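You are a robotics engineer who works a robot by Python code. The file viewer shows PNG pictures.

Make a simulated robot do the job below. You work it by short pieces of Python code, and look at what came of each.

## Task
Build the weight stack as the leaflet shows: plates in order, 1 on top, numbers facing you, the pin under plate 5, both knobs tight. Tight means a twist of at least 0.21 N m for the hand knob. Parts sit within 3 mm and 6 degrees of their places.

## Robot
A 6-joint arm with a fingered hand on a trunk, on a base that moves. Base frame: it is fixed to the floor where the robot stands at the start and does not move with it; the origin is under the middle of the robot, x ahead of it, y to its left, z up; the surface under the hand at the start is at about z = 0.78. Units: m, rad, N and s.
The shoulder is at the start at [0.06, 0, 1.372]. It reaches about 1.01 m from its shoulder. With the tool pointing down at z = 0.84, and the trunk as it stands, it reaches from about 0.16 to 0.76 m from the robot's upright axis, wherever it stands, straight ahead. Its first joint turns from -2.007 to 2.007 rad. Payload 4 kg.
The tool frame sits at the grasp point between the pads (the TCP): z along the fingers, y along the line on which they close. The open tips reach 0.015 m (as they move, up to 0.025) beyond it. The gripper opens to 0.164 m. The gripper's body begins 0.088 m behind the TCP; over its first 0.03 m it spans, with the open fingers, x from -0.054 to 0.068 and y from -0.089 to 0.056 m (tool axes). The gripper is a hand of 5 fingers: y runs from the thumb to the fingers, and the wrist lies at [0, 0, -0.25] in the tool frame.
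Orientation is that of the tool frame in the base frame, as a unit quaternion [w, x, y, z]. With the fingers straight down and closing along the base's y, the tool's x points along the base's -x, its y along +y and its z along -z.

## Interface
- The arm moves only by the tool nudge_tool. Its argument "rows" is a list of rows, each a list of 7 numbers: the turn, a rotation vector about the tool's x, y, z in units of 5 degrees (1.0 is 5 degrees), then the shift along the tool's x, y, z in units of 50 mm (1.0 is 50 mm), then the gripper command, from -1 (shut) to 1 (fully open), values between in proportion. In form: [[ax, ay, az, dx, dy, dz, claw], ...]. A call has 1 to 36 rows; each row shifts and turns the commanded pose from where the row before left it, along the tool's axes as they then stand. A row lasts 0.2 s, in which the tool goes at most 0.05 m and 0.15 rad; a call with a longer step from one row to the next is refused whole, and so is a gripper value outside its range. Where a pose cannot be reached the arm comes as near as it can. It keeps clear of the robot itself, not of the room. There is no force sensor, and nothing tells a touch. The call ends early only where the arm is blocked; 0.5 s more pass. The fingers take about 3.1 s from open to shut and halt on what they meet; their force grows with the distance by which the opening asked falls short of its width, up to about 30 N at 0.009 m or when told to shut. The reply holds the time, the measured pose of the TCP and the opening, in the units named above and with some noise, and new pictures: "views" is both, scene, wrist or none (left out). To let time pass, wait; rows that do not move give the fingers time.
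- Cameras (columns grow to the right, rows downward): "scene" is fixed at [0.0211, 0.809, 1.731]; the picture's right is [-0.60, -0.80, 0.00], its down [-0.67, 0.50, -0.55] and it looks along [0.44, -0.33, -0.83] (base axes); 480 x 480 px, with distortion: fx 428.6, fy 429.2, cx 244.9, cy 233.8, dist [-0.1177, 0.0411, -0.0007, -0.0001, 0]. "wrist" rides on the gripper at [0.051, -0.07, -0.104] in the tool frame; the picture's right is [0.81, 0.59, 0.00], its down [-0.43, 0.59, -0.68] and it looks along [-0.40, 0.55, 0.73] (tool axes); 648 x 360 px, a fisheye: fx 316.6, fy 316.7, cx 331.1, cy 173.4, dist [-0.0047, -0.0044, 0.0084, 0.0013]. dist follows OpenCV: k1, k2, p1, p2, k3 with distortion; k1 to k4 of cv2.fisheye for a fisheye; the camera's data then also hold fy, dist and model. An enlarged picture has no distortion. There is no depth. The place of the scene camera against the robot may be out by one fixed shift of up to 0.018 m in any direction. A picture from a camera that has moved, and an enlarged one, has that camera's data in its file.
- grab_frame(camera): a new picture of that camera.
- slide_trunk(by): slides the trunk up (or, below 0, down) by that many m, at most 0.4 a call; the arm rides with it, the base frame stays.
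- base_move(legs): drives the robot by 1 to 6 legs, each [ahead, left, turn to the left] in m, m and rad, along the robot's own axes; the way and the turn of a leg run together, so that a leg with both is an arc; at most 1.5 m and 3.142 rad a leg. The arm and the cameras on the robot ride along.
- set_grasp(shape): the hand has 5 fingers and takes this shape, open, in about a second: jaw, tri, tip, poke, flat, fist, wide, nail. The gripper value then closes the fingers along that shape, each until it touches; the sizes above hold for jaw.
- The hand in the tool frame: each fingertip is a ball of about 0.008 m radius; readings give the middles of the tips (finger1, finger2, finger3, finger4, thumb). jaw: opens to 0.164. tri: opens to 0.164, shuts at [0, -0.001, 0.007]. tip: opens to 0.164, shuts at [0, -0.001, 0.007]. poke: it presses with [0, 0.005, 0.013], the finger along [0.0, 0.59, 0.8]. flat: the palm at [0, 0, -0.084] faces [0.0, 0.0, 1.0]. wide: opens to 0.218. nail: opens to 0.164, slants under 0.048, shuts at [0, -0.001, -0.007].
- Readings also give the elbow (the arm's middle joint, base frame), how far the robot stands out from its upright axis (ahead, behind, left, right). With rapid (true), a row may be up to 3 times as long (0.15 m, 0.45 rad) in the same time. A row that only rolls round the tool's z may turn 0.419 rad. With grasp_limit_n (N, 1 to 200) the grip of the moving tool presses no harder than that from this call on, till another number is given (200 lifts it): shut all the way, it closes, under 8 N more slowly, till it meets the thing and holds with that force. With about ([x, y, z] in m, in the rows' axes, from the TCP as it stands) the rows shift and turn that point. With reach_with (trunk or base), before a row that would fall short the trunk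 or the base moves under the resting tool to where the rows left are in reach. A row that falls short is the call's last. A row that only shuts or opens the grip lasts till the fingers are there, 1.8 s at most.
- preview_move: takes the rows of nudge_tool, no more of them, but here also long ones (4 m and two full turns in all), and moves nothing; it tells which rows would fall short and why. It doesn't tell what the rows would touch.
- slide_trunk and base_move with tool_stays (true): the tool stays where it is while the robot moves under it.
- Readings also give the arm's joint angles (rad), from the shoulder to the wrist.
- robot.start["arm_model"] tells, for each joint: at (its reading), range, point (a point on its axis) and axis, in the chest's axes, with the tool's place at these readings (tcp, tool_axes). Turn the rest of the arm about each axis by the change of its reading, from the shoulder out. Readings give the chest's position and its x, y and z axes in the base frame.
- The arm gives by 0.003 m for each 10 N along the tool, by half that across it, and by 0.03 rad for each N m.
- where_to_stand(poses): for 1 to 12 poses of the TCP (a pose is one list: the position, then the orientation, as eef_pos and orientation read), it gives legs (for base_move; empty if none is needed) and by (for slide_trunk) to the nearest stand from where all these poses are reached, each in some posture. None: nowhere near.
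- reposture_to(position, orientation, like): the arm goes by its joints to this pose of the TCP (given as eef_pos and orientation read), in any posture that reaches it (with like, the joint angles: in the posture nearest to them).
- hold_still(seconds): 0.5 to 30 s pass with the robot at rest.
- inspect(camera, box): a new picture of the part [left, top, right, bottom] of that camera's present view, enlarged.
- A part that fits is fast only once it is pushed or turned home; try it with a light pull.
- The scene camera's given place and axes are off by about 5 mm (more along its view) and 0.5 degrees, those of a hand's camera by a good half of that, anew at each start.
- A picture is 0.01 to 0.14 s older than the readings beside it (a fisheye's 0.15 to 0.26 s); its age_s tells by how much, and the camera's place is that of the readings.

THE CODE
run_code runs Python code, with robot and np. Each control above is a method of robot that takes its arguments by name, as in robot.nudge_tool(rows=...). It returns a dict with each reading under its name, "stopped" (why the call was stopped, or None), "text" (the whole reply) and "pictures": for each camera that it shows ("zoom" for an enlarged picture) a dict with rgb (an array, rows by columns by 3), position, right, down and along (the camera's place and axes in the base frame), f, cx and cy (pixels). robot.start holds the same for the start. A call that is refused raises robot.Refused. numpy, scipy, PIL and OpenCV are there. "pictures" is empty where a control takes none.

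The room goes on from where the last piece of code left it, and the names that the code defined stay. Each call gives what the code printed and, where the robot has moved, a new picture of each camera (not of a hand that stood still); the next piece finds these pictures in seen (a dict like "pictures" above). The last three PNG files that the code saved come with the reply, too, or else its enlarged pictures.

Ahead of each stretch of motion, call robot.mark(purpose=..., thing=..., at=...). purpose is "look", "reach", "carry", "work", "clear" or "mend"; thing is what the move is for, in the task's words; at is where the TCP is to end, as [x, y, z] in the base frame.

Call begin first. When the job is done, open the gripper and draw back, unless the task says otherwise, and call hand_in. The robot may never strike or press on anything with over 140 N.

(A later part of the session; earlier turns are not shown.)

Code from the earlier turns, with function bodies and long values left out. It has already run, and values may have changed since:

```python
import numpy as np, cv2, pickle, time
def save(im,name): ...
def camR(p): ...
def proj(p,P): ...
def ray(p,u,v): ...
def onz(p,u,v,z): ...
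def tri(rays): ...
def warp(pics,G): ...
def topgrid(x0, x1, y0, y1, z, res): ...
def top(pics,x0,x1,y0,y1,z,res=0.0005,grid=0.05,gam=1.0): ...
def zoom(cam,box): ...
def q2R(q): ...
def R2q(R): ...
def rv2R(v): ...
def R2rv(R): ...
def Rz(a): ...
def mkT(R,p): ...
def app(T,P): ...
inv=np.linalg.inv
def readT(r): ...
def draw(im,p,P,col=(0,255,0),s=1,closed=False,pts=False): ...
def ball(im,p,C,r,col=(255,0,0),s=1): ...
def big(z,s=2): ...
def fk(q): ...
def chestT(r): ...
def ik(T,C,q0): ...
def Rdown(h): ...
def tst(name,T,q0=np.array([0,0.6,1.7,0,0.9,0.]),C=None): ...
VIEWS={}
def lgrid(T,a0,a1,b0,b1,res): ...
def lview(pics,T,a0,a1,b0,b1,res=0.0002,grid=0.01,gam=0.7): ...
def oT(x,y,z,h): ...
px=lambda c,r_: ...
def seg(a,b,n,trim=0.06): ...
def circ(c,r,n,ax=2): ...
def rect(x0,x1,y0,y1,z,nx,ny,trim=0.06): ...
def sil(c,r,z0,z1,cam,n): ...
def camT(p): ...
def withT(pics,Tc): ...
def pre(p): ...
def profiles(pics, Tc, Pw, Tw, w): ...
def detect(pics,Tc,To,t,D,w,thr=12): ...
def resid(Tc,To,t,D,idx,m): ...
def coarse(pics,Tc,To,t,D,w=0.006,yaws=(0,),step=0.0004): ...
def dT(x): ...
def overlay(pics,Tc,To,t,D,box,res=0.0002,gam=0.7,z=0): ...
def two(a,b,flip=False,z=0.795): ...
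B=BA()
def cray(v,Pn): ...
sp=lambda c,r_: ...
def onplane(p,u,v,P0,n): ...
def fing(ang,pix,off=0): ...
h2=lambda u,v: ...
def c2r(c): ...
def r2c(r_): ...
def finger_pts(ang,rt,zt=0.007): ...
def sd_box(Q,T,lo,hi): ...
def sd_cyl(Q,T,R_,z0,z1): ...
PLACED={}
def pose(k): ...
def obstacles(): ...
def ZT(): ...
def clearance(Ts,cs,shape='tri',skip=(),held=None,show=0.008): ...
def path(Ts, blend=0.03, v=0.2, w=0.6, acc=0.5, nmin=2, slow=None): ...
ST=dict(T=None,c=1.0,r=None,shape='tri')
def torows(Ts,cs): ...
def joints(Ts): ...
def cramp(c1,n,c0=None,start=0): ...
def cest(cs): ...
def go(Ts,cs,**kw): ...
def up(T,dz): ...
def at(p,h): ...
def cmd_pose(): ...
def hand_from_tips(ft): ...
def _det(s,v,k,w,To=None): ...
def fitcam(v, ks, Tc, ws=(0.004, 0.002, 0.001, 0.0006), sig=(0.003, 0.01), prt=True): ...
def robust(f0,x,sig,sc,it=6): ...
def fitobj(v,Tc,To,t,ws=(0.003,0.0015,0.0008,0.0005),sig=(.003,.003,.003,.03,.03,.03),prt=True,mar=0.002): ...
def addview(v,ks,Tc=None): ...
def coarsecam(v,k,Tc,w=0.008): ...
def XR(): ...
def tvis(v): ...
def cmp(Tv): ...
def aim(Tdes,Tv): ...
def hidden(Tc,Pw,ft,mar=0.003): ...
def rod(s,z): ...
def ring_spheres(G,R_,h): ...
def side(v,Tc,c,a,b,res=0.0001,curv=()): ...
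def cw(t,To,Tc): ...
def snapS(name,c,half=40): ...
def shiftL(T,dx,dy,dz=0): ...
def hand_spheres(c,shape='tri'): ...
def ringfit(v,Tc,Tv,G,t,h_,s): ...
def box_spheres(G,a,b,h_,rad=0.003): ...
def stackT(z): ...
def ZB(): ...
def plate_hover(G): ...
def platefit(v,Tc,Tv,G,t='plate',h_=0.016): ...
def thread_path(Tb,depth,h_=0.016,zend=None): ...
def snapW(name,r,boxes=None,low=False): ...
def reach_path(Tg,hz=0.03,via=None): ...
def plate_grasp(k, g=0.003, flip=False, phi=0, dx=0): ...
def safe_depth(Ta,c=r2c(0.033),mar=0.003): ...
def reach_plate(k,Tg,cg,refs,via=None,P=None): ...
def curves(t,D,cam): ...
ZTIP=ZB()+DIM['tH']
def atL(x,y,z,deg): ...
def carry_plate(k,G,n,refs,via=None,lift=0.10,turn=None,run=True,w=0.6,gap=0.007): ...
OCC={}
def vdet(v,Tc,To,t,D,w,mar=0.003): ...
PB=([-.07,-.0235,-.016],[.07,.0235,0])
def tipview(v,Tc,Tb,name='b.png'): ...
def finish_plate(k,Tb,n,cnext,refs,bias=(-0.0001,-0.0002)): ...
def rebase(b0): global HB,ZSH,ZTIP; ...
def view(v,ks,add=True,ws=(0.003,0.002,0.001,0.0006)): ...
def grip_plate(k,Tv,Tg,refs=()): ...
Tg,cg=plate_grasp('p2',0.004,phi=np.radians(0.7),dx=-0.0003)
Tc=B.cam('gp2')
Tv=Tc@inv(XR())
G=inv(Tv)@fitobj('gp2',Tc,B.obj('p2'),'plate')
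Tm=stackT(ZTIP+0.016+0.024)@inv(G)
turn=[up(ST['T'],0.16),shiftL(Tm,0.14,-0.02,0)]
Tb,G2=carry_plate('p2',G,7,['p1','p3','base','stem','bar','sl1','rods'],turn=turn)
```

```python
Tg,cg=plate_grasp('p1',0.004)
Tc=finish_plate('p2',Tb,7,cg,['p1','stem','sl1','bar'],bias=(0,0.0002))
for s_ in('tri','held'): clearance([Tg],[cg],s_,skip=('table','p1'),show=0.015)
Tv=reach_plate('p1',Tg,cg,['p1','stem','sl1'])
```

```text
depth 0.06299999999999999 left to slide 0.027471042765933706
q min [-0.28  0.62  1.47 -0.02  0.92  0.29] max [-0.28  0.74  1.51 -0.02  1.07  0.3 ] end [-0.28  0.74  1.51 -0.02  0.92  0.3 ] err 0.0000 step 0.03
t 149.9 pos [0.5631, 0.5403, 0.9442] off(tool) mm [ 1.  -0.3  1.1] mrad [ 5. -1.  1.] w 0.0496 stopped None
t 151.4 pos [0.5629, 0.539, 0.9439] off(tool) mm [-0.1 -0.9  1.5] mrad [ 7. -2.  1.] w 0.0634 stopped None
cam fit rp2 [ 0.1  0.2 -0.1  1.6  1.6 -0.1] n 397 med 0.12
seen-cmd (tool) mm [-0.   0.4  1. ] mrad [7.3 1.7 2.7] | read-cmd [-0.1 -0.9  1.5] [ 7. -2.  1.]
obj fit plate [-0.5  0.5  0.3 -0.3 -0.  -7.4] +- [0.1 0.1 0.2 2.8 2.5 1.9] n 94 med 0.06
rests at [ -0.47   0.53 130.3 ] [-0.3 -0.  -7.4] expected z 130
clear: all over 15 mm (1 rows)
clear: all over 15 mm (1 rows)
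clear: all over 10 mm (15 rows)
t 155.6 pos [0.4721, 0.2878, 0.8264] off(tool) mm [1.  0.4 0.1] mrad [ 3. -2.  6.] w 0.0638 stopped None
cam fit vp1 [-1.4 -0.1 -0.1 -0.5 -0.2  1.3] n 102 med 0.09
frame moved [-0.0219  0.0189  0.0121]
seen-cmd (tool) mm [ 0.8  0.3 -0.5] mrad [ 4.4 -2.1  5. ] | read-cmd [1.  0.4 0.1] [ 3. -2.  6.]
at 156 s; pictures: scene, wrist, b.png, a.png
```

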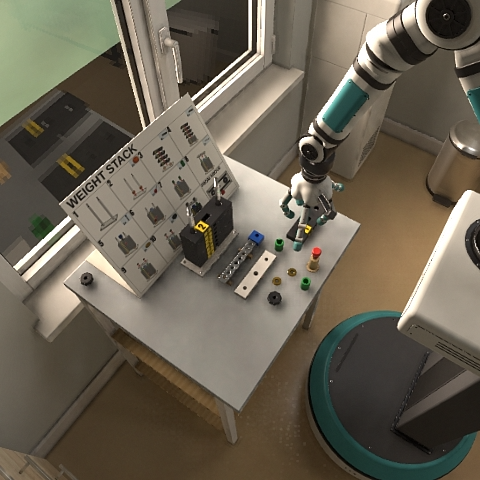

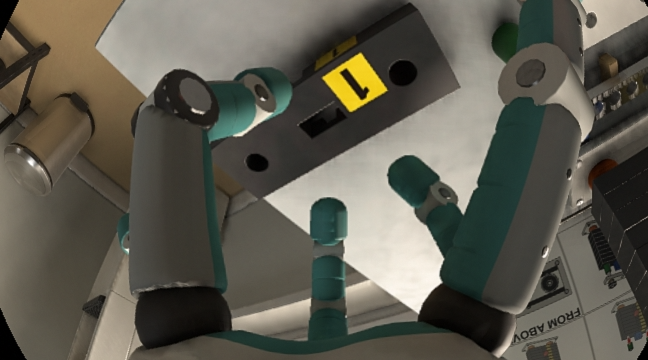

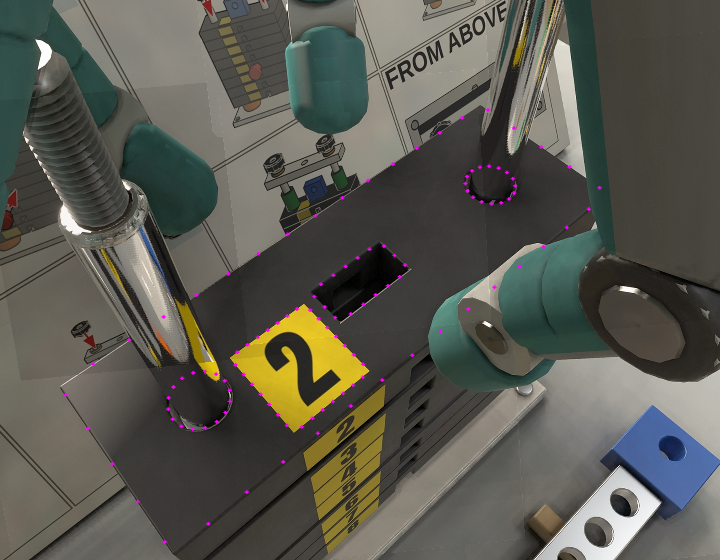

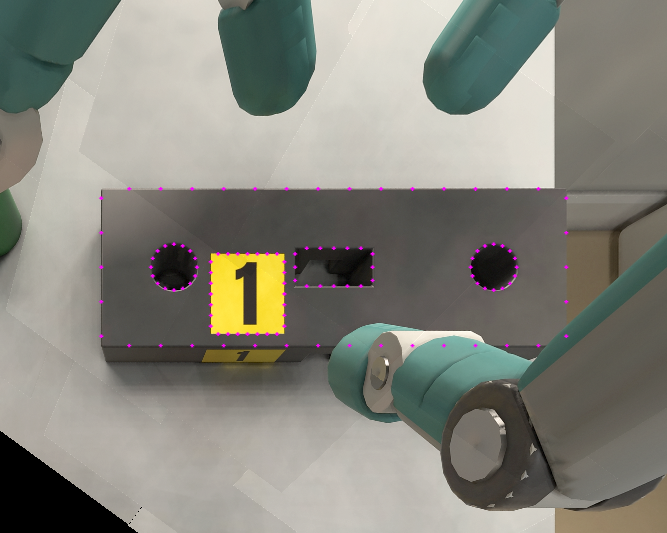

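```python
Tg,cg=plate_grasp('p1',0.004,dx=0.0002);Tg=up(Tg,-0.0008)
try: G=grip_plate('p1',Tv,Tg,['stem','sl1'])
except AssertionError: print('high grip');raise
OCC['hp1']=[(stackT(ZTIP+0.023),)+PB,(PLACED['p2'],[-.07,-.0235,-.112],[.07,.0235,0])]
Tb,G2=carry_plate('p1',G,8,['p2','base','stem','bar','sl1','rods'],lift=0.11,via=(0.085,-0.075))
```

```text
t 156.7 pos [0.4724, 0.2869, 0.7959] off(tool) mm [ 0.7  0.5 -0.8] mrad [ 2. -4.  6.] w 0.0636 stopped None
t 158.4 pos [0.4732, 0.2864, 0.7946] off(tool) mm [-0.1  1.1  0.5] mrad [ 3. -2.  6.] w 0.052 stopped None
[[0.1049, -0.0344, -0.0046], [0.0139, 0.0237, 0.0052], [-0.0143, 0.0242, 0.0052], [-0.1054, -0.0339, -0.0043], [0.0005, -0.0331, 0.0048]]
cam fit gp1 [0. 0. 0. 0. 0. 0.] n 0 med nan
seen-cmd (tool) mm [-0.1  1.1  0.3] mrad [ 3.  -2.6  4. ] | read-cmd [-0.1  1.1  0.5] [ 3. -2.  6.]
obj fit plate [-0.3 -0.1  0.3 -0.6 -0.7  2.1] +- [0.1 0.1 0.2 6.  3.3 2.6] n 92 med 0.07
G [ 0.0005 -0.0042 -0.0012] [-2.5  1.9 -6.2]
clear: table/f2 5.6@0, table/f3 5.6@0, table/th 5.6@0, table/held 5.6@0 (16 rows)
t 162.9 pos [0.5641, 0.5394, 1.0303] off(tool) mm [ 1.7  0.7 -0.1] mrad [-0. -2.  1.] w 0.05 stopped None
[[0.0894, -0.0284, 0.0048], [0.0148, 0.022, 0.005], [-0.0149, 0.0217, 0.0056], [-0.0952, -0.032, 0.003], [0.0004, -0.0351, 0.0061]] [-0.267, 0.597, 0.0, 1.501, 0.0, 1.044, 0.274]
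cam fit hp1 [ 0.4 -1.6 -0.3 -2.4 -0.  -0.4] n 318 med 0.10
seen-cmd (tool) mm [ 0.7  1.6 -0.3] mrad [-1.   0.5 -0.3] | read-cmd [ 1.7  0.7 -0.1] [-0. -2.  1.]
obj fit plate [  0.8   1.3  -1.8  17.6 -10.1  -5.9] +- [0.1 0.2 0.2 6.9 3.5 2.5] n 94 med 0.09
G [ 0.0003 -0.0059  0.0006] rel: holes L,R at bottom [array([-0.33,  1.27,  5.06]), array([-0.33,  0.72,  5.97])] rot mrad [18.7 -9.6 -5.6]
at 163 s; pictures: scene, wrist, b.png, a.png
```

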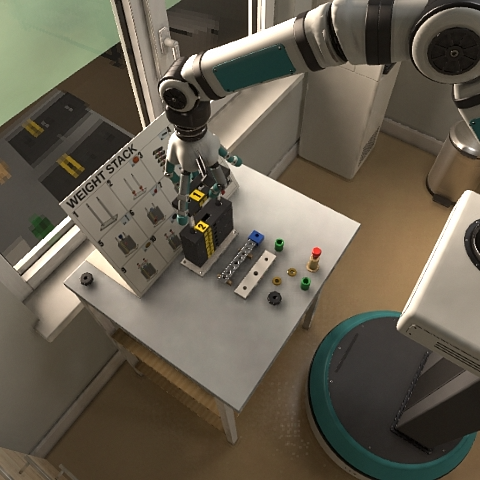

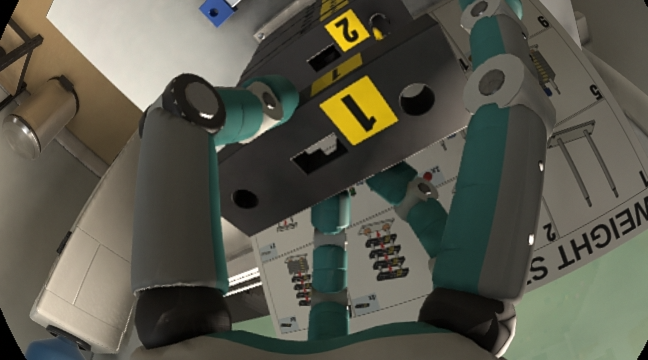

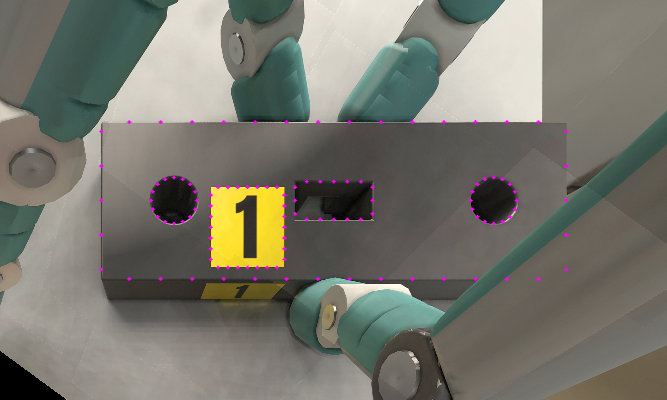

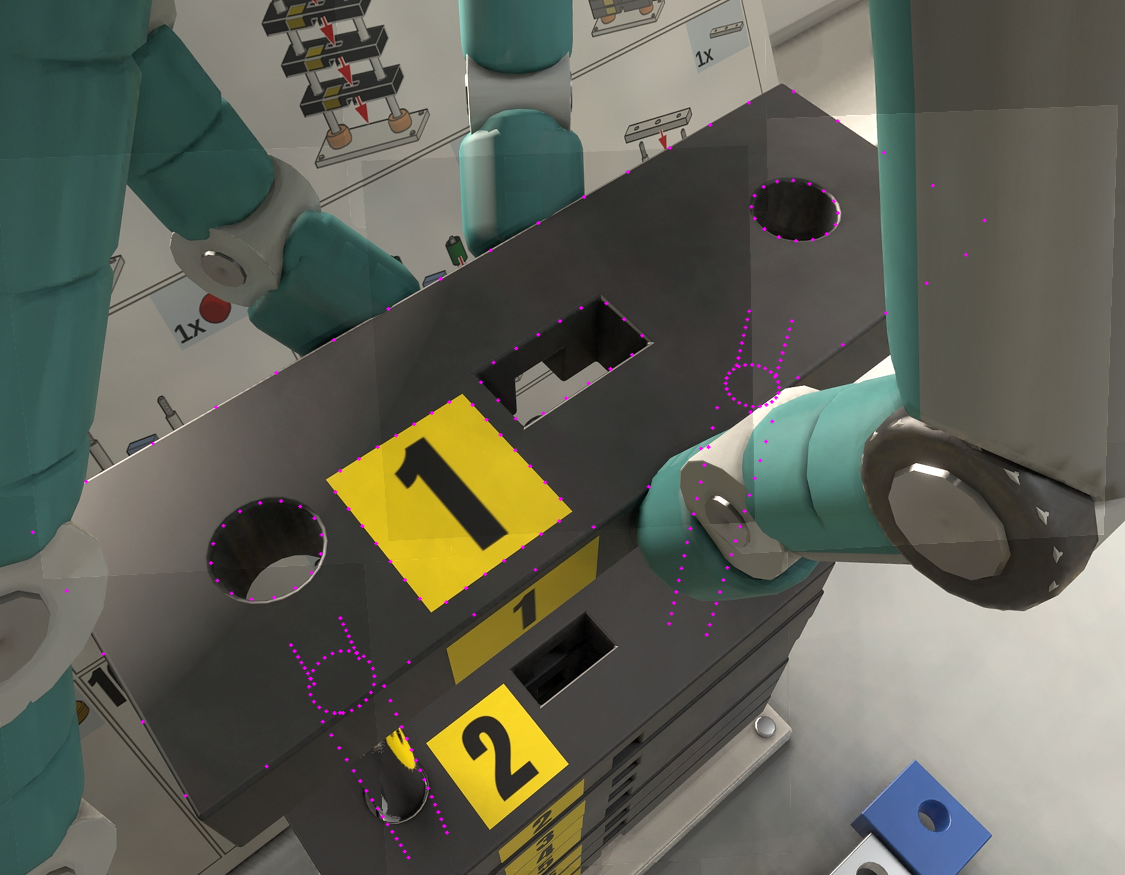

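```python
Tc=finish_plate('p1',Tb,8,cg,['stem','sl1','bar'],bias=(0,0.0002))
snapS('Sa',app(B.obj('base'),[0,-0.02,0.08]),45);save(big(VIEWS['Sa']['pics'][0]),'a.png')
for k in ['p%d'%i for i in range(1,9)]:
    L=inv(B.obj('base'))@PLACED[k];print(k,(L[:3,3]*1000).round(1),round(1000*R2rv(L[:3,:3])[2]))
D=B.D();print({k:round(D[k],4) for k in USES['stem']+['sl','sw']},B.obj('stem')[2,3]-ZT())
```

```text
depth 0.06499999999999999 left to slide 0.010093735355650502
q min [-0.27  0.62  1.48  0.01  0.91  0.26] max [-0.27  0.73  1.52  0.02  1.06  0.26] end [-0.27  0.73  1.52  0.02  0.91  0.26] err 0.0000 step 0.03
t 164.8 pos [0.5639, 0.5386, 0.9434] off(tool) mm [ 1.5  0.7 -0. ] mrad [-1.  0.  6.] w 0.0499 stopped None
t 166.3 pos [0.5644, 0.538, 0.944] off(tool) mm [ 0.7  1.  -0.6] mrad [-1.  0.  6.] w 0.0626 stopped None
cam fit rp1 [-0.3  0.6  0.5  0.2  0.4  0.6] n 265 med 0.12
seen-cmd (tool) mm [ 0.2  2.1 -0.4] mrad [-0.7  0.5  5.2] | read-cmd [ 0.7  1.  -0.6] [-1.  0.  6.]
obj fit plate [ 0.4 -0.3  0.4 -0.6 -0.8  1.1] +- [0.1 0.1 0.2 2.8 2.3 1.9] n 94 med 0.06
rests at [  0.43  -0.28 146.41] [-0.6 -0.8  1.1] expected z 146
p1 [  0.4  -0.3 146. ] 1
p2 [ -0.5   0.5 130. ] -7
p3 [ -0.4  -0.1 114. ] 2
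p4 [-0.5  0.  98. ] -6
p5 [ 0.   0.6 82. ] -3
p6 [-0.1 -0.1 66. ] -5
p7 [-0.3 -0.1 50. ] 1
p8 [-0.4  0.3 34. ] 11
{'stW': np.float64(0.0097), 'stL': np.float64(0.1379), 'st0': np.float64(0.0116), 'stp': np.float64(0.0161), 'str': np.float64(0.0054), 'hW': np.float64(0.0156), 'hL': np.float64(0.0278), 'hZ': np.float64(0.0037), 'hh': np.float64(0.0179), 'hhr': np.float64(0.0051), 'sl': np.float64(0.0116), 'sw': np.float64(0.0057)} 0.020188258236676693
at 166 s; pictures: scene, wrist, b.png, a.png
```

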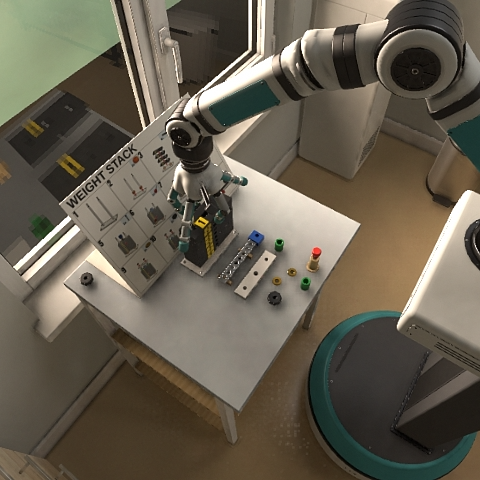

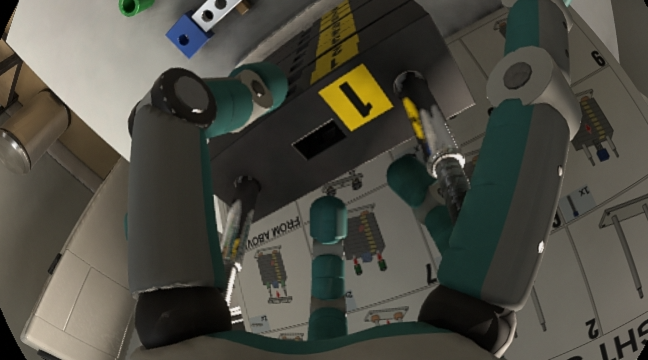

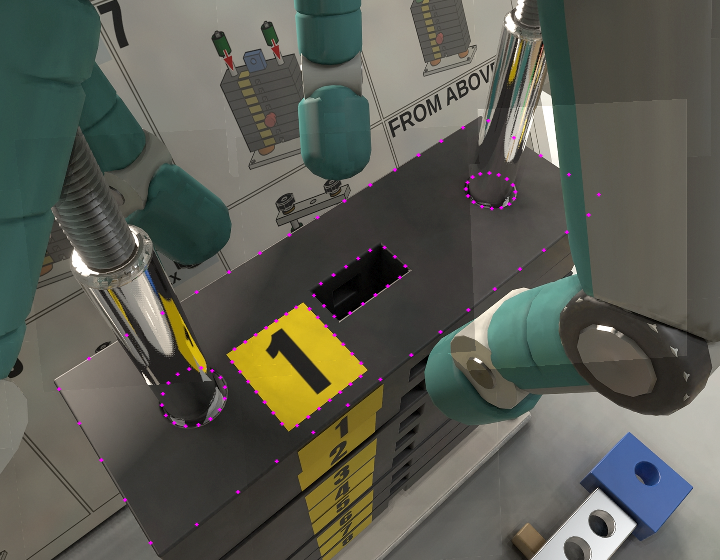

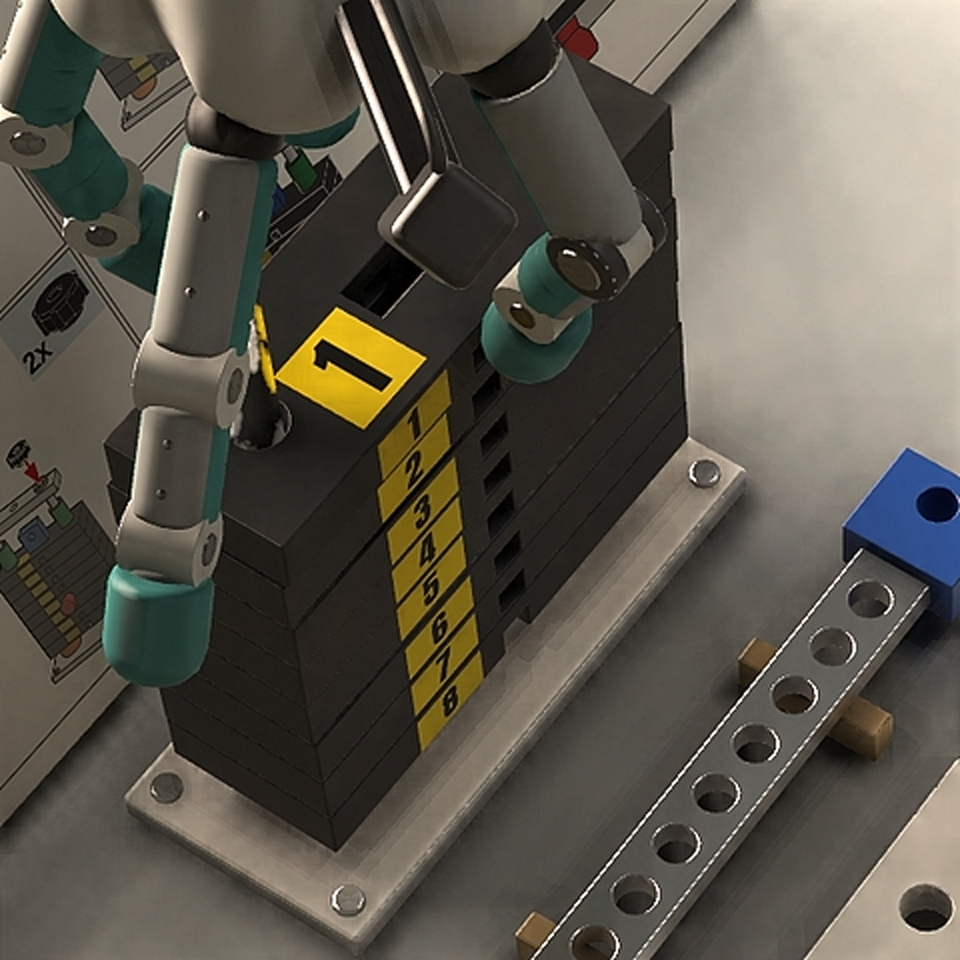

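```python
Ts0=B.obj('stem');RB=B.obj('base')[:3,:3]
def L2W(p): return app(B.obj('base'),p)
# tool in the stem frame: y toward the stem's tip (-x), z down
GS=mkT(np.array([[0,-1,0],[-1,0,0],[0,0,-1.]]).T,[0.0168,0,-0.004+0.0062])
Tg=Ts0@GS;cs_=r2c(0.0345)
for s_ in('tri','held'): clearance([Tg],[cs_],s_,show=0.014)
def stem_up(zsh,dx=0,dy=0):   # stem upright; zsh: height of the head's shoulder over the base
    R=np.array([[0,0,1],[-1,0,0],[0,-1,0.]]).T   # stem x up, stem z to the front
    return B.obj('base')@mkT(R,[dx,dy-0.004,zsh])
print(np.linalg.det(stem_up(0)[:3,:3]))
Tend=stem_up(0.146+0.138+0.012)@GS;print(inv(B.obj('base'))@Tend)
def stem_spheres(Gt,sag=0):
    o=[[x,y,-0.004] for x in np.linspace(-0.134,-0.004,27) for y in(-0.0057,0.0057)]
    o=(np.array(o)-[0.014,0,-0.004])@rv2R([0,-sag,0]).T+[0.014,0,-0.004]
    return np.c_[app(Gt,o),np.full(len(o),0.0045)]
def interpR(Ra,Rb,f): return Ra@rv2R(f*R2rv(Ra.T@Rb))
def wp(x,y,z,f): p=L2W([x,y,0]);return mkT(interpR(Tg[:3,:3],Tend[:3,:3],f),[p[0],p[1],z])
W=[Tg,wp(0.0866,-0.088,0.83,0.03),wp(0.07,-0.12,0.92,0.33),wp(0.03,-0.12,1.03,0.72),wp(0,-0.06,Tend[2,3]+0.008,0.97),Tend]
P=path(W,0.05,w=0.65,acc=0.4)
PLACED['stem']=stem_up(-0.5)
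for sag in(0,0.2): clearance(P[1:],[r2c(0.028)]*len(P),'held',held=stem_spheres(inv(GS),sag),show=0.012)
Tlow=stem_up(0.146+0.032)@GS
for s_ in('tri','held'): clearance([Tlow],[r2c(0.034)],s_,show=0.012)
del PLACED['stem']
C=chestT(ST['r'])
for zc in(1.0,0.95):
    C2=C.copy();C2[2,3]=zc;q=np.array([0,0.5,2,0,0.9,-1.5]);print('trunk',zc)
    for T in [Tg]+P[1::2]+[Tend,Tlow]:
        q,e=ik(T,C2,q);print(q.round(2),round(e,4))
```

```text
clear: stem/f3 1.3@0, stem/f2 1.3@0, head/f3 2.8@0, head/f2 2.8@0, p3/palm 4.0@0, p2/palm 4.3@0, table/f2 7.4@0, table/f3 7.4@0, table/th 7.4@0, p1/palm 7.6@0, p4/palm 8.4@0, sup1/f2 10.2@0, sup1/f3 10.2@0, bar/f2 10.9@0 (1 rows)
clear: stem/f3 1.3@0, stem/f2 1.3@0, head/f3 2.8@0, head/f2 2.8@0, p3/palm 4.0@0, p2/palm 4.3@0, table/f2 7.4@0, table/f3 7.4@0, table/th 7.4@0, p1/palm 7.6@0, p4/palm 8.4@0, table/f1 8.9@0, table/f4 8.9@0, sl1/f1 9.4@0, sup1/f2 10.2@0, sup1/f3 10.2@0, bar/f2 10.9@0 (1 rows)
0.9999999999999999
[[ 1.      0.     -0.      0.    ]
 [-0.      0.      1.     -0.0062]
 [ 0.     -1.      0.      0.3128]
 [ 0.      0.      0.      1.    ]]
clear: p1/f4 -5.4@4, p2/f4 -2.1@3, p3/f4 4.0@3, p4/f4 10.3@2, p1/held 11.5@18, p1/palm 12.0@0 (19 rows)
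clear: sup0/held -6.3@0, p1/f4 -5.4@4, p2/f4 -2.1@3, table/held 3.4@0, p3/f4 4.0@3, bar/held 6.7@2, p4/f4 10.3@2, p1/palm 12.0@0 (19 rows)
clear: p1/f3 4.9@0, p1/f2 5.0@0 (1 rows)
clear: p1/f3 4.9@0, p1/f2 5.0@0 (1 rows)
trunk 1.0
[-0.15  0.42  1.93 -0.    0.8  -1.42] 0.0
[-0.18  0.33  1.97 -0.08  0.8  -1.38] 0.0
[-0.29  0.19  2.08 -0.33  0.75 -1.24] 0.0
[-0.4   0.05  2.19 -0.62  0.73 -1.08] 0.0
[-0.51 -0.04  2.28 -0.92  0.75 -0.92] 0.0
[-0.61 -0.11  2.35 -1.19  0.8  -0.8 ] 0.0
[-0.68 -0.16  2.42 -1.45  0.86 -0.72] 0.0
[-0.7  -0.19  2.46 -1.72  0.89 -0.67] 0.0
[-0.64 -0.17  2.46 -2.04  0.89 -0.62] 0.0
[-0.53 -0.09  2.41 -2.38  0.88 -0.51] 0.0
[-0.47  0.    2.34 -2.51  0.88 -0.44] 0.0
[-0.47  0.    2.34 -2.51  0.88 -0.44] 0.0
[-0.47  0.3   2.38 -2.62  1.16 -0.23] 0.0
trunk 0.95
[-0.15  0.33  1.9  -0.    0.91 -1.42] 0.0
[-0.18  0.26  1.93 -0.07  0.92 -1.39] 0.0
[-0.29  0.11  2.03 -0.3   0.86 -1.3 ] 0.0
[-0.4  -0.02  2.14 -0.55  0.84 -1.18] 0.0
[-0.51 -0.12  2.22 -0.81  0.84 -1.06] 0.0
[-0.61 -0.19  2.28 -1.07  0.86 -0.97] 0.0
[-0.68 -0.25  2.35 -1.33  0.89 -0.91] 0.0
[-0.7  -0.28  2.4  -1.6   0.88 -0.87] 0.0
[-0.64 -0.26  2.4  -1.92  0.83 -0.8 ] 0.0
[-0.53 -0.19  2.35 -2.28  0.77 -0.66] 0.0
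[-0.47 -0.09  2.29 -2.42  0.77 -0.56] 0.0
[-0.47 -0.09  2.29 -2.42  0.77 -0.56] 0.0
[-0.47  0.16  2.38 -2.59  1.04 -0.31] 0.0
at 166 s; pictures: none, as the robot has not moved
```

```python
Tg=Ts0@GS
Tg=Tg@mkT(np.eye(3),[0,0,0.006])@mkT(rv2R([0,np.radians(-2.5),0]),[0,0,0])@mkT(np.eye(3),[0,0,-0.006])
print((inv(B.obj('base'))@Tg)[:3,2])
GS2=inv(Ts0)@Tg;Tend=stem_up(0.146+0.138+0.012)@GS2
cs_=r2c(0.0355)
clearance([Tg],[cs_],'tri',show=0.012)
W=[Tg,wp(0.0866,-0.092,0.828,0.015),wp(0.085,-0.15,0.90,0.22),wp(0.05,-0.15,1.02,0.62),wp(0.005,-0.07,Tend[2,3]+0.008,0.95),Tend]
P=path(W,0.04,w=0.65,acc=0.4)
PLACED['stem']=stem_up(-0.5)
for sag in(0,0.2): clearance(P[1:],[r2c(0.028)]*len(P),'held',held=stem_spheres(inv(GS2),sag),show=0.014)
del PLACED['stem']
Thi=up(Tg,1.03-Tg[2,3]);T1=ST['T'].copy();T1[2,3]=ZTIP+0.04
P1=path([ST['T'],T1,atL(0.06,-0.06,ZTIP+0.04,62),Thi],0.04,w=0.7)
clearance(P1,[cs_]*len(P1),show=0.012);joints(P1)
Pv=[up(Thi,-d) for d in np.arange(0,0.23,0.01)];clearance(Pv,[cs_]*len(Pv),show=0.012)
```

```text
[-0.0001  0.0436 -0.999 ]
clear: stem/f3 1.8@0, stem/f2 1.9@0, head/f3 3.6@0, head/f2 3.9@0, table/f2 6.5@0, table/th 7.4@0, table/f3 8.3@0, p3/palm 8.5@0, p2/palm 8.5@0, sup1/f2 9.3@0, sup1/f3 9.6@0, bar/f2 10.3@0 (1 rows)
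clear: p1/held 11.5@18 (19 rows)
clear: sup0/held -4.5@0, bar/held 5.0@1, table/held 6.3@0 (19 rows)
clear: p1/f3 9.2@0, p1/th 9.3@0, p1/f2 9.5@0, tipL/f1 11.1@0, tipR/f4 11.9@0 (16 rows)
q min [-0.27  0.31  1.48 -0.01  0.84 -1.41] max [-0.16  0.72  1.94  0.01  1.1   0.26] end [-0.16  0.31  1.94 -0.01  0.84 -1.41] err 0.0000 step 0.15
clear: stem/f2 3.0@22, stem/f3 3.6@22, head/f2 5.0@22, head/f3 5.1@22, p1/palm 8.1@20, p2/palm 8.5@22, p3/palm 9.6@22, sup1/f2 11.9@22 (23 rows)
at 166 s; pictures: none, as the robot has not moved
```

```python
robot.mark(purpose='reach',thing='selector stem',at=[float(a) for a in Tg[:3,3]])
r=go(P1,cramp(cs_,len(P1),start=4))
r=robot.slide_trunk(by=-0.19);ST['r']=r;print(r['eef_pos'],r['chest position'],r['fingertips'])
Tc_,e=cmd_pose();print(e,(Tc_-up(ST['T'],-0.19))[:3,3],R2rv(ST['T'][:3,:3].T@Tc_[:3,:3]));ST['T']=Tc_
V=snapW('vs',r);Tc,Tv=view('vs',['stem','bar','base','kn1','wa1'],add=False)
save(overlay(V['pics'],Tc,B.obj('stem'),'stem',B.D(),(-.15,.06,-.05,.05),0.0002),'a.png')
```

```text
t 169.9 pos [0.5076, 0.4273, 1.0302] off(tool) mm [-1.   0.4 -0.2] mrad [5. 4. 2.] w 0.0559 stopped None
[0.5058, 0.4262, 0.8393] [0.012, 0.1816, 0.9911] [[0.1122, -0.0362, -0.0108], [0.0216, 0.0287, 0.0061], [-0.0212, 0.0291, 0.0063], [-0.1141, -0.0369, -0.0103], [0.0005, -0.0354, 0.0059]]
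0.0016302992971241048 [-0.0004  0.0003 -0.0002] [ 0.001  -0.0017  0.0033]
cam fit vs [-0.8  0.4 -0.4  1.1  1.   1.1] n 106 med 0.05
seen-cmd (tool) mm [-1.4 -1.1 -0.9] mrad [ 4.4  4.  -0.2] | read-cmd [ 0.7 -0.5  0.5] [2. 5. 1.]
at 173 s; pictures: scene, wrist, a.png
```

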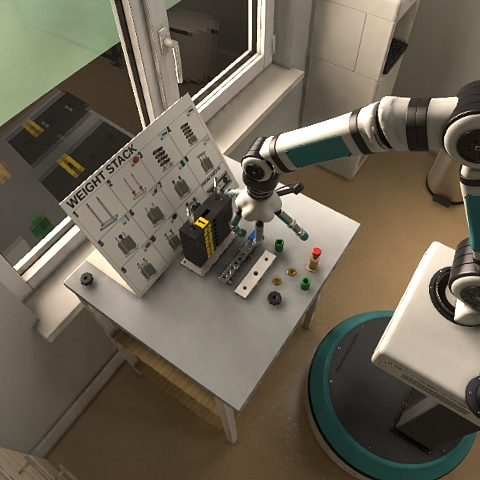

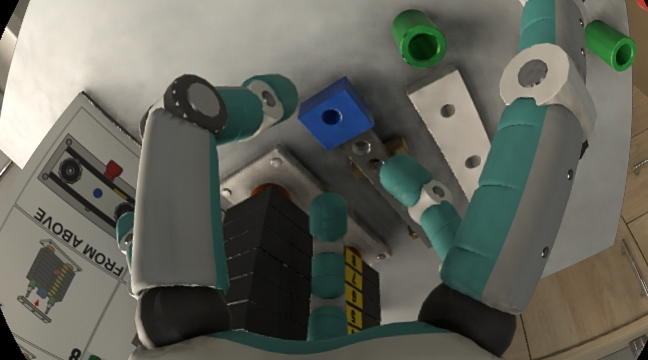

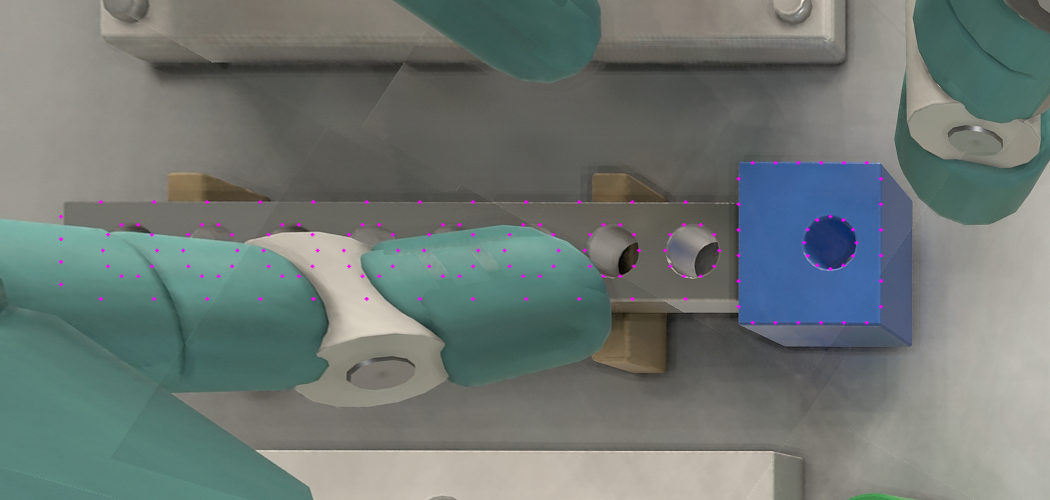

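```python
cam=app(inv(Ts0),Tc[:3,3]);print(cam)
def zfrom(py,ytrue): ya=0.05-py*0.0002;return cam[2]-cam[2]*(ytrue-cam[1])/(ya-cam[1])
print('head bottom',zfrom(346,-0.0156),'bar bottom',zfrom(312,-0.0097),'x-based',cam[2]-cam[2]*(0.028-cam[0])/((-.15+912*.0002)-cam[0]))
Tgc=Tg.copy();Tgc[:3,3]=0.7*aim(Tg,Tv)[:3,3]+0.3*Tg[:3,3];Tgc[2,3]=Tg[2,3]-0.0008
print((Tgc-Tg)[:3,3])
r=go(path([ST['T'],up(Tgc,0.024),Tgc],0.006,v=0.07)+[Tgc,Tgc],ST['c'])
V=snapW('gs0',r);Tc,Tv=view('gs0',['stem','bar','base'],add=False)
print('tool in stem frame',(inv(Ts0)@Tv)[:3,3],'tips',app(inv(Ts0)@Tv,r['fingertips']))
save(overlay(V['pics'],Tc,Ts0,'stem',B.D(),(-.06,.07,-.05,.05),0.00015),'a.png')
```

```text
[ 0.0905 -0.0593  0.1452]
head bottom -0.013053451421742301 bar bottom -0.008369266913906714 x-based -0.010992311146664574
[-0.0012  0.0004 -0.0008]
t 174.0 pos [0.5042, 0.4261, 0.8014] off(tool) mm [ 1.6 -0.4 -0.1] mrad [3. 4. 4.] w 0.0559 stopped None
cam fit gs0 [ 0.2 -0.2  0.7 -0.8  1.5  1.2] n 126 med 0.06
seen-cmd (tool) mm [-0.7 -1.4  0.2] mrad [4.5 4.  3.2] | read-cmd [ 1.6 -0.4 -0.1] [3. 4. 4.]
tool in stem frame [ 0.0174 -0.0005  0.0012] tips [[ 0.0532 -0.1132  0.0077]
 [-0.0114 -0.0218 -0.0059]
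 [-0.0116  0.021  -0.0044]
 [ 0.0546  0.1129  0.0162]
 [ 0.0528 -0.0009 -0.0045]]
at 174 s; pictures: scene, wrist, a.png
```

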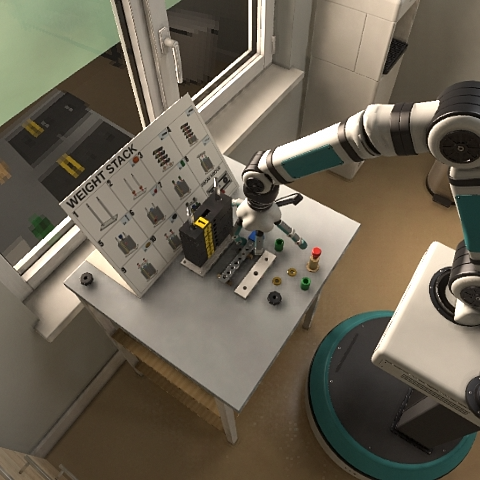

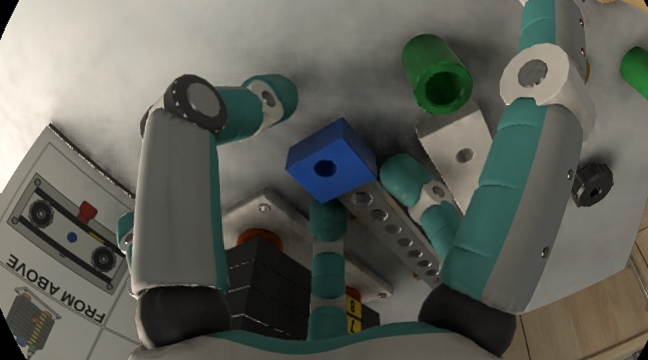

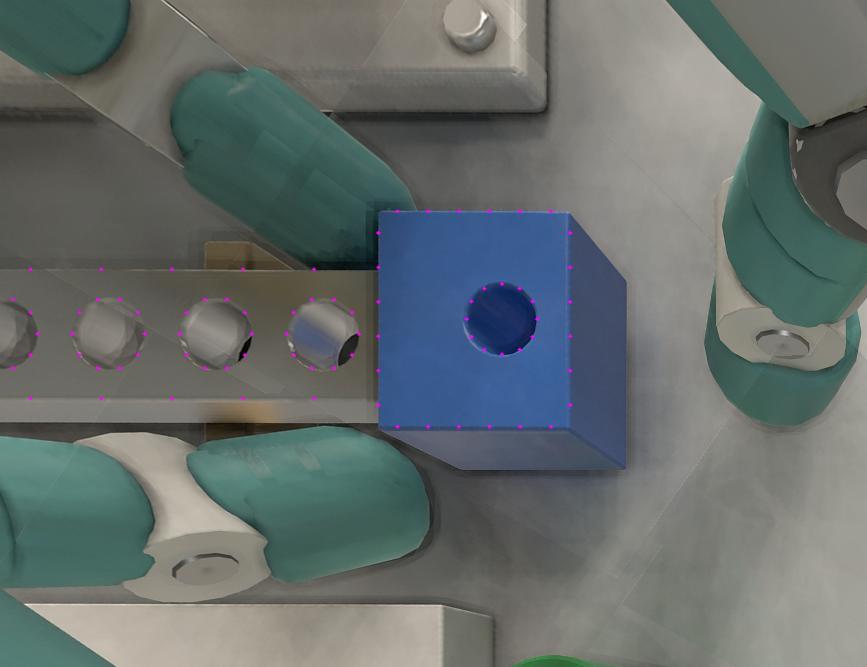

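```python
r=go([ST['T']],-1.0);print(r['fingertips'])
V=snapW('gs',r);Tc,Tv=view('gs',['bar','base','kn1','sl1'],add=False)
To=coarse(V['pics'],Tc,Ts0,'stem',B.D(),0.005,np.radians(np.arange(-3,3.1,1)))
Tst=fitobj('gs',Tc,To,'stem',sig=(.003,.003,.003,.05,.05,.05),mar=0.001);print('moved',(inv(Ts0)@Tst)[:3,3],R2rv((inv(Ts0)@Tst)[:3,:3]))
Gs=inv(Tv)@Tst;print('tips in stem frame',app(inv(Gs),r['fingertips']))
save(overlay(V['pics'],Tc,Tst,'stem',B.D(),(-.14,.06,-.05,.05),0.00018),'a.png')
```

```text
t 176.9 pos [0.5059, 0.4271, 0.8014] off(tool) mm [-0.3  0.  -0.1] mrad [3. 4. 2.] w 0.0333 stopped None
[[0.0972, -0.0316, 0.0024], [0.0161, 0.0234, 0.0046], [-0.016, 0.0228, 0.0067], [-0.0934, -0.0298, 0.0022], [0.0004, -0.0156, 0.0051]]
cam fit gs [-0.4 -0.9  0.6  0.2  2.9  1.8] n 72 med 0.19
seen-cmd (tool) mm [-1.4 -0.5  0.3] mrad [2.3 3.9 3. ] | read-cmd [-0.3  0.  -0.1] [3. 4. 2.]
obj fit stem [ 0.8 -0.7  0.8 14.5  0.1 -2.3] +- [ 0.8  0.5  0.9 15.4  4.9  3.3] n 78 med 0.08
moved [-0.0002 -0.0001  0.0008] [ 0.0145  0.0001 -0.0023]
tips in stem frame [[ 0.0482 -0.0968 -0.0045]
 [-0.0067 -0.0156 -0.0047]
 [-0.0061  0.0166 -0.006 ]
 [ 0.0465  0.0938  0.0006]
 [ 0.0323  0.0001 -0.0047]]
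at 177 s; pictures: scene, wrist, a.png
```

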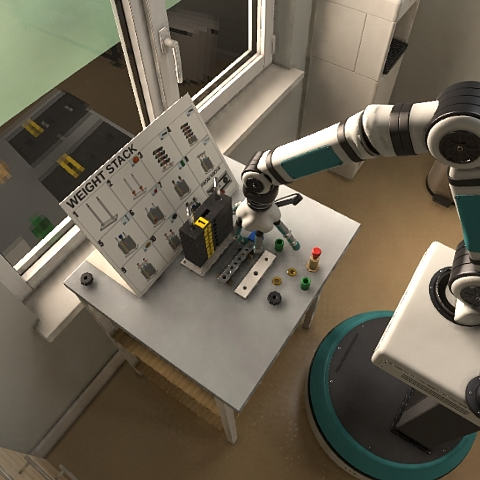

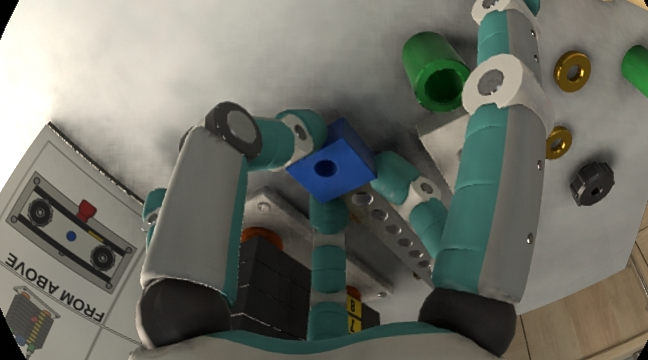

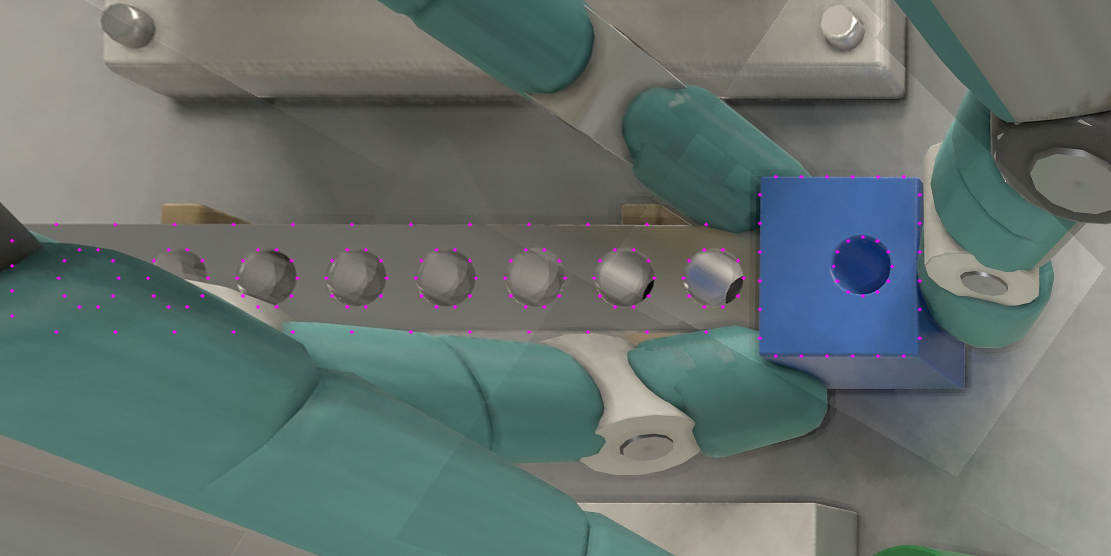

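```python
robot.mark(purpose='carry',thing='selector stem',at=[float(a) for a in (stem_up(0.146+0.03)@inv(Gs))[:3,3]])
T1=shiftL(ST['T'],0,-0.004,0.033)
r=go(path([ST['T'],T1],v=0.08,acc=0.3),-1.0);print(r['fingertips'])
V=snapW('ls',r);B.addview('ls');Tc=B.cam('ls');Tv=Tc@inv(XR())
def stemfit(v,Tc,Tg0,pitches=(0,),prt=True):
    best=(-1,None);piv=mkT(np.eye(3),[0.012,0,-0.004])
    for a in pitches:
        To=Tg0@piv@mkT(rv2R([0,-a,0]),[0,0,0])@inv(piv)
        T=fitobj(v,Tc,To,'stem',ws=(0.003,0.0015,0.0008,0.0005),sig=(.003,.003,.003,.05,.1,.05),mar=0.001,prt=False)
        o=vdet(v,Tc,T,'stem',B.D(),0.0005,0.001);rr=resid(Tc,T,'stem',B.D(),*o);sc=(abs(rr)<0.0002).sum()
        if sc>best[0]: best=(sc,T)
    if prt: print('inliers',best[0],'rel',(inv(Tg0)@best[1])[:3,3],R2rv((inv(Tg0)@best[1])[:3,:3]))
    return best[1]
Tst=stemfit('ls',Tc,Tv@Gs,np.radians([0,3,6,9,12]));print('tips in stem frame',app(inv(Tst)@Tv,r['fingertips']),'tip height',app(Tst,[-0.138,0,-0.008])[2]-ZT())
save(overlay(V['pics'],Tc,Tst,'stem',B.D(),(-.14,.06,-.05,.05),0.00018),'a.png')
```

```text
t 178.0 pos [0.5013, 0.425, 0.8336] off(tool) mm [ 0.7 -0.5  0.7] mrad [1. 1. 2.] w 0.0332 stopped None
[[0.0897, -0.0291, 0.0044], [0.0147, 0.0223, 0.0047], [-0.016, 0.0227, 0.0056], [-0.0903, -0.0286, 0.0052], [0.0004, -0.0156, 0.0051]]
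inliers 56 rel [0.0001 0.0004 0.    ] [-0.0042 -0.0187 -0.0193]
tips in stem frame [[ 0.0472 -0.0887 -0.0075]
 [-0.0055 -0.0147 -0.0048]
 [-0.0065  0.016  -0.0047]
 [ 0.0434  0.0912 -0.003 ]
 [ 0.0321  0.0004 -0.0053]] tip height 0.04292686121452938
at 178 s; pictures: scene, wrist, a.png
```

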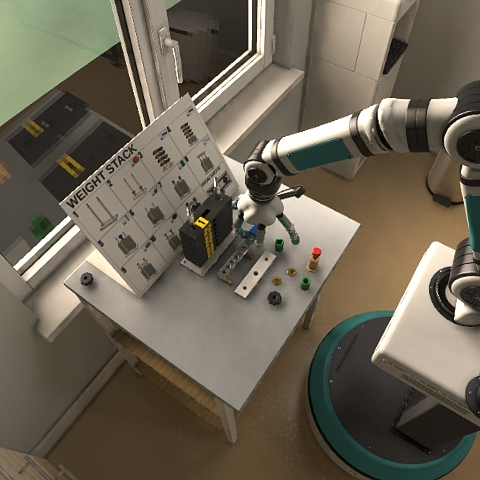

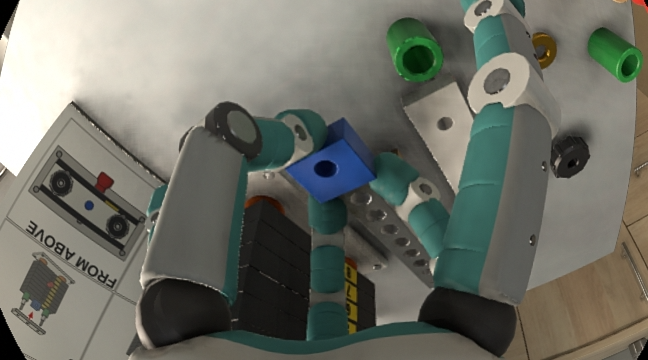

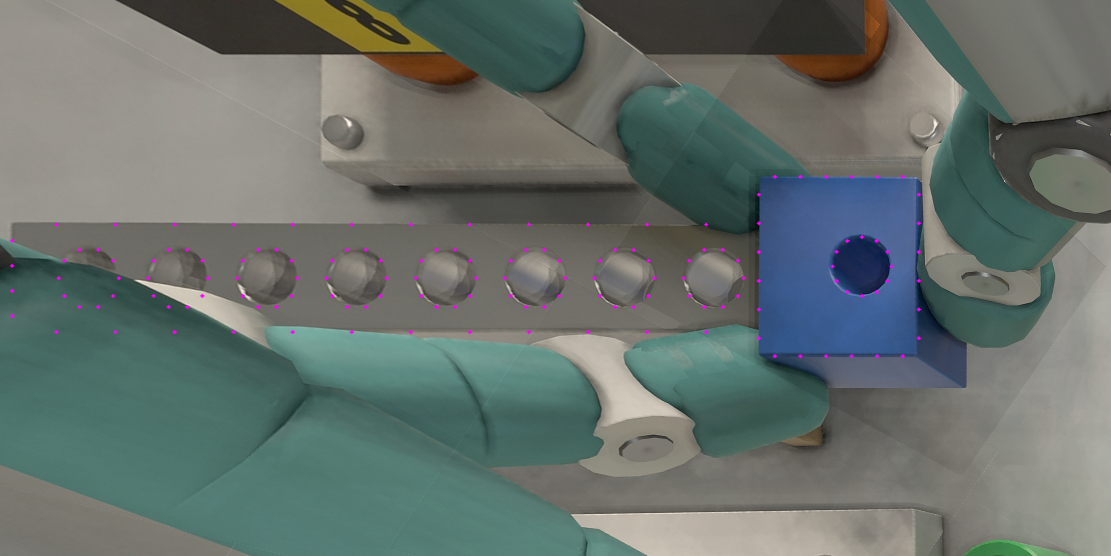

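```python
Gs=inv(Tv)@Tst
Tend=stem_up(0.146+0.138+0.010)@inv(Gs)
W=[ST['T'],wp(0.085,-0.15,0.90,0.2),wp(0.05,-0.15,1.02,0.62),wp(0.005,-0.07,Tend[2,3]+0.012,0.95),up(Tend,0.008),Tend]
P=path(W,0.035,w=0.62,acc=0.4,slow=[(-0.02,0,0.07)])
PLACED['stem']=stem_up(-0.5)
clearance(P,[r2c(0.028)]*len(P),'held',held=stem_spheres(Gs,0),show=0.014);joints(P)
pv=robot.preview_move(rows=torows(P,[-1]*len(P)));print(pv['text'])
assert 'every row is in reach' in pv['text']
r=go(P+[Tend,Tend],-1.0);print(r['fingertips'],r['joint angles'])
V=snapW('hs',r,low=True)
snapS('Sa',L2W([0,0,0.22]),55);save(big(VIEWS['Sa']['pics'][0]),'a.png')
```

```text
clear: p1/held 9.5@20 (21 rows)
q min [-0.69 -0.31  1.98 -2.55  0.75 -1.39] max [-0.17  0.28  2.47 -0.04  0.86 -0.45] end [-0.45 -0.02  2.33 -2.55  0.81 -0.45] err 0.0000 step 0.18
every row is in reach
fingertips at the last pose, as now bent (base frame): [[0.593, 0.454, 1.128], [0.566, 0.523, 1.075], [0.556, 0.552, 1.075], [0.529, 0.622, 1.125], [0.561, 0.538, 1.112]]
t 182.7 pos [0.5553, 0.5353, 1.0967] off(tool) mm [0.1 0.9 0. ] mrad [-4. -3. -1.] w 0.0324 stopped None
[[0.089, -0.0289, 0.006], [0.0147, 0.0223, 0.005], [-0.0163, 0.0213, 0.0046], [-0.0903, -0.0286, 0.0052], [0.0003, -0.0161, 0.0054]] [-0.44, -0.031, 0.0, 2.337, -2.555, 0.803, -0.44]
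at 183 s; pictures: scene, wrist, a.png
```

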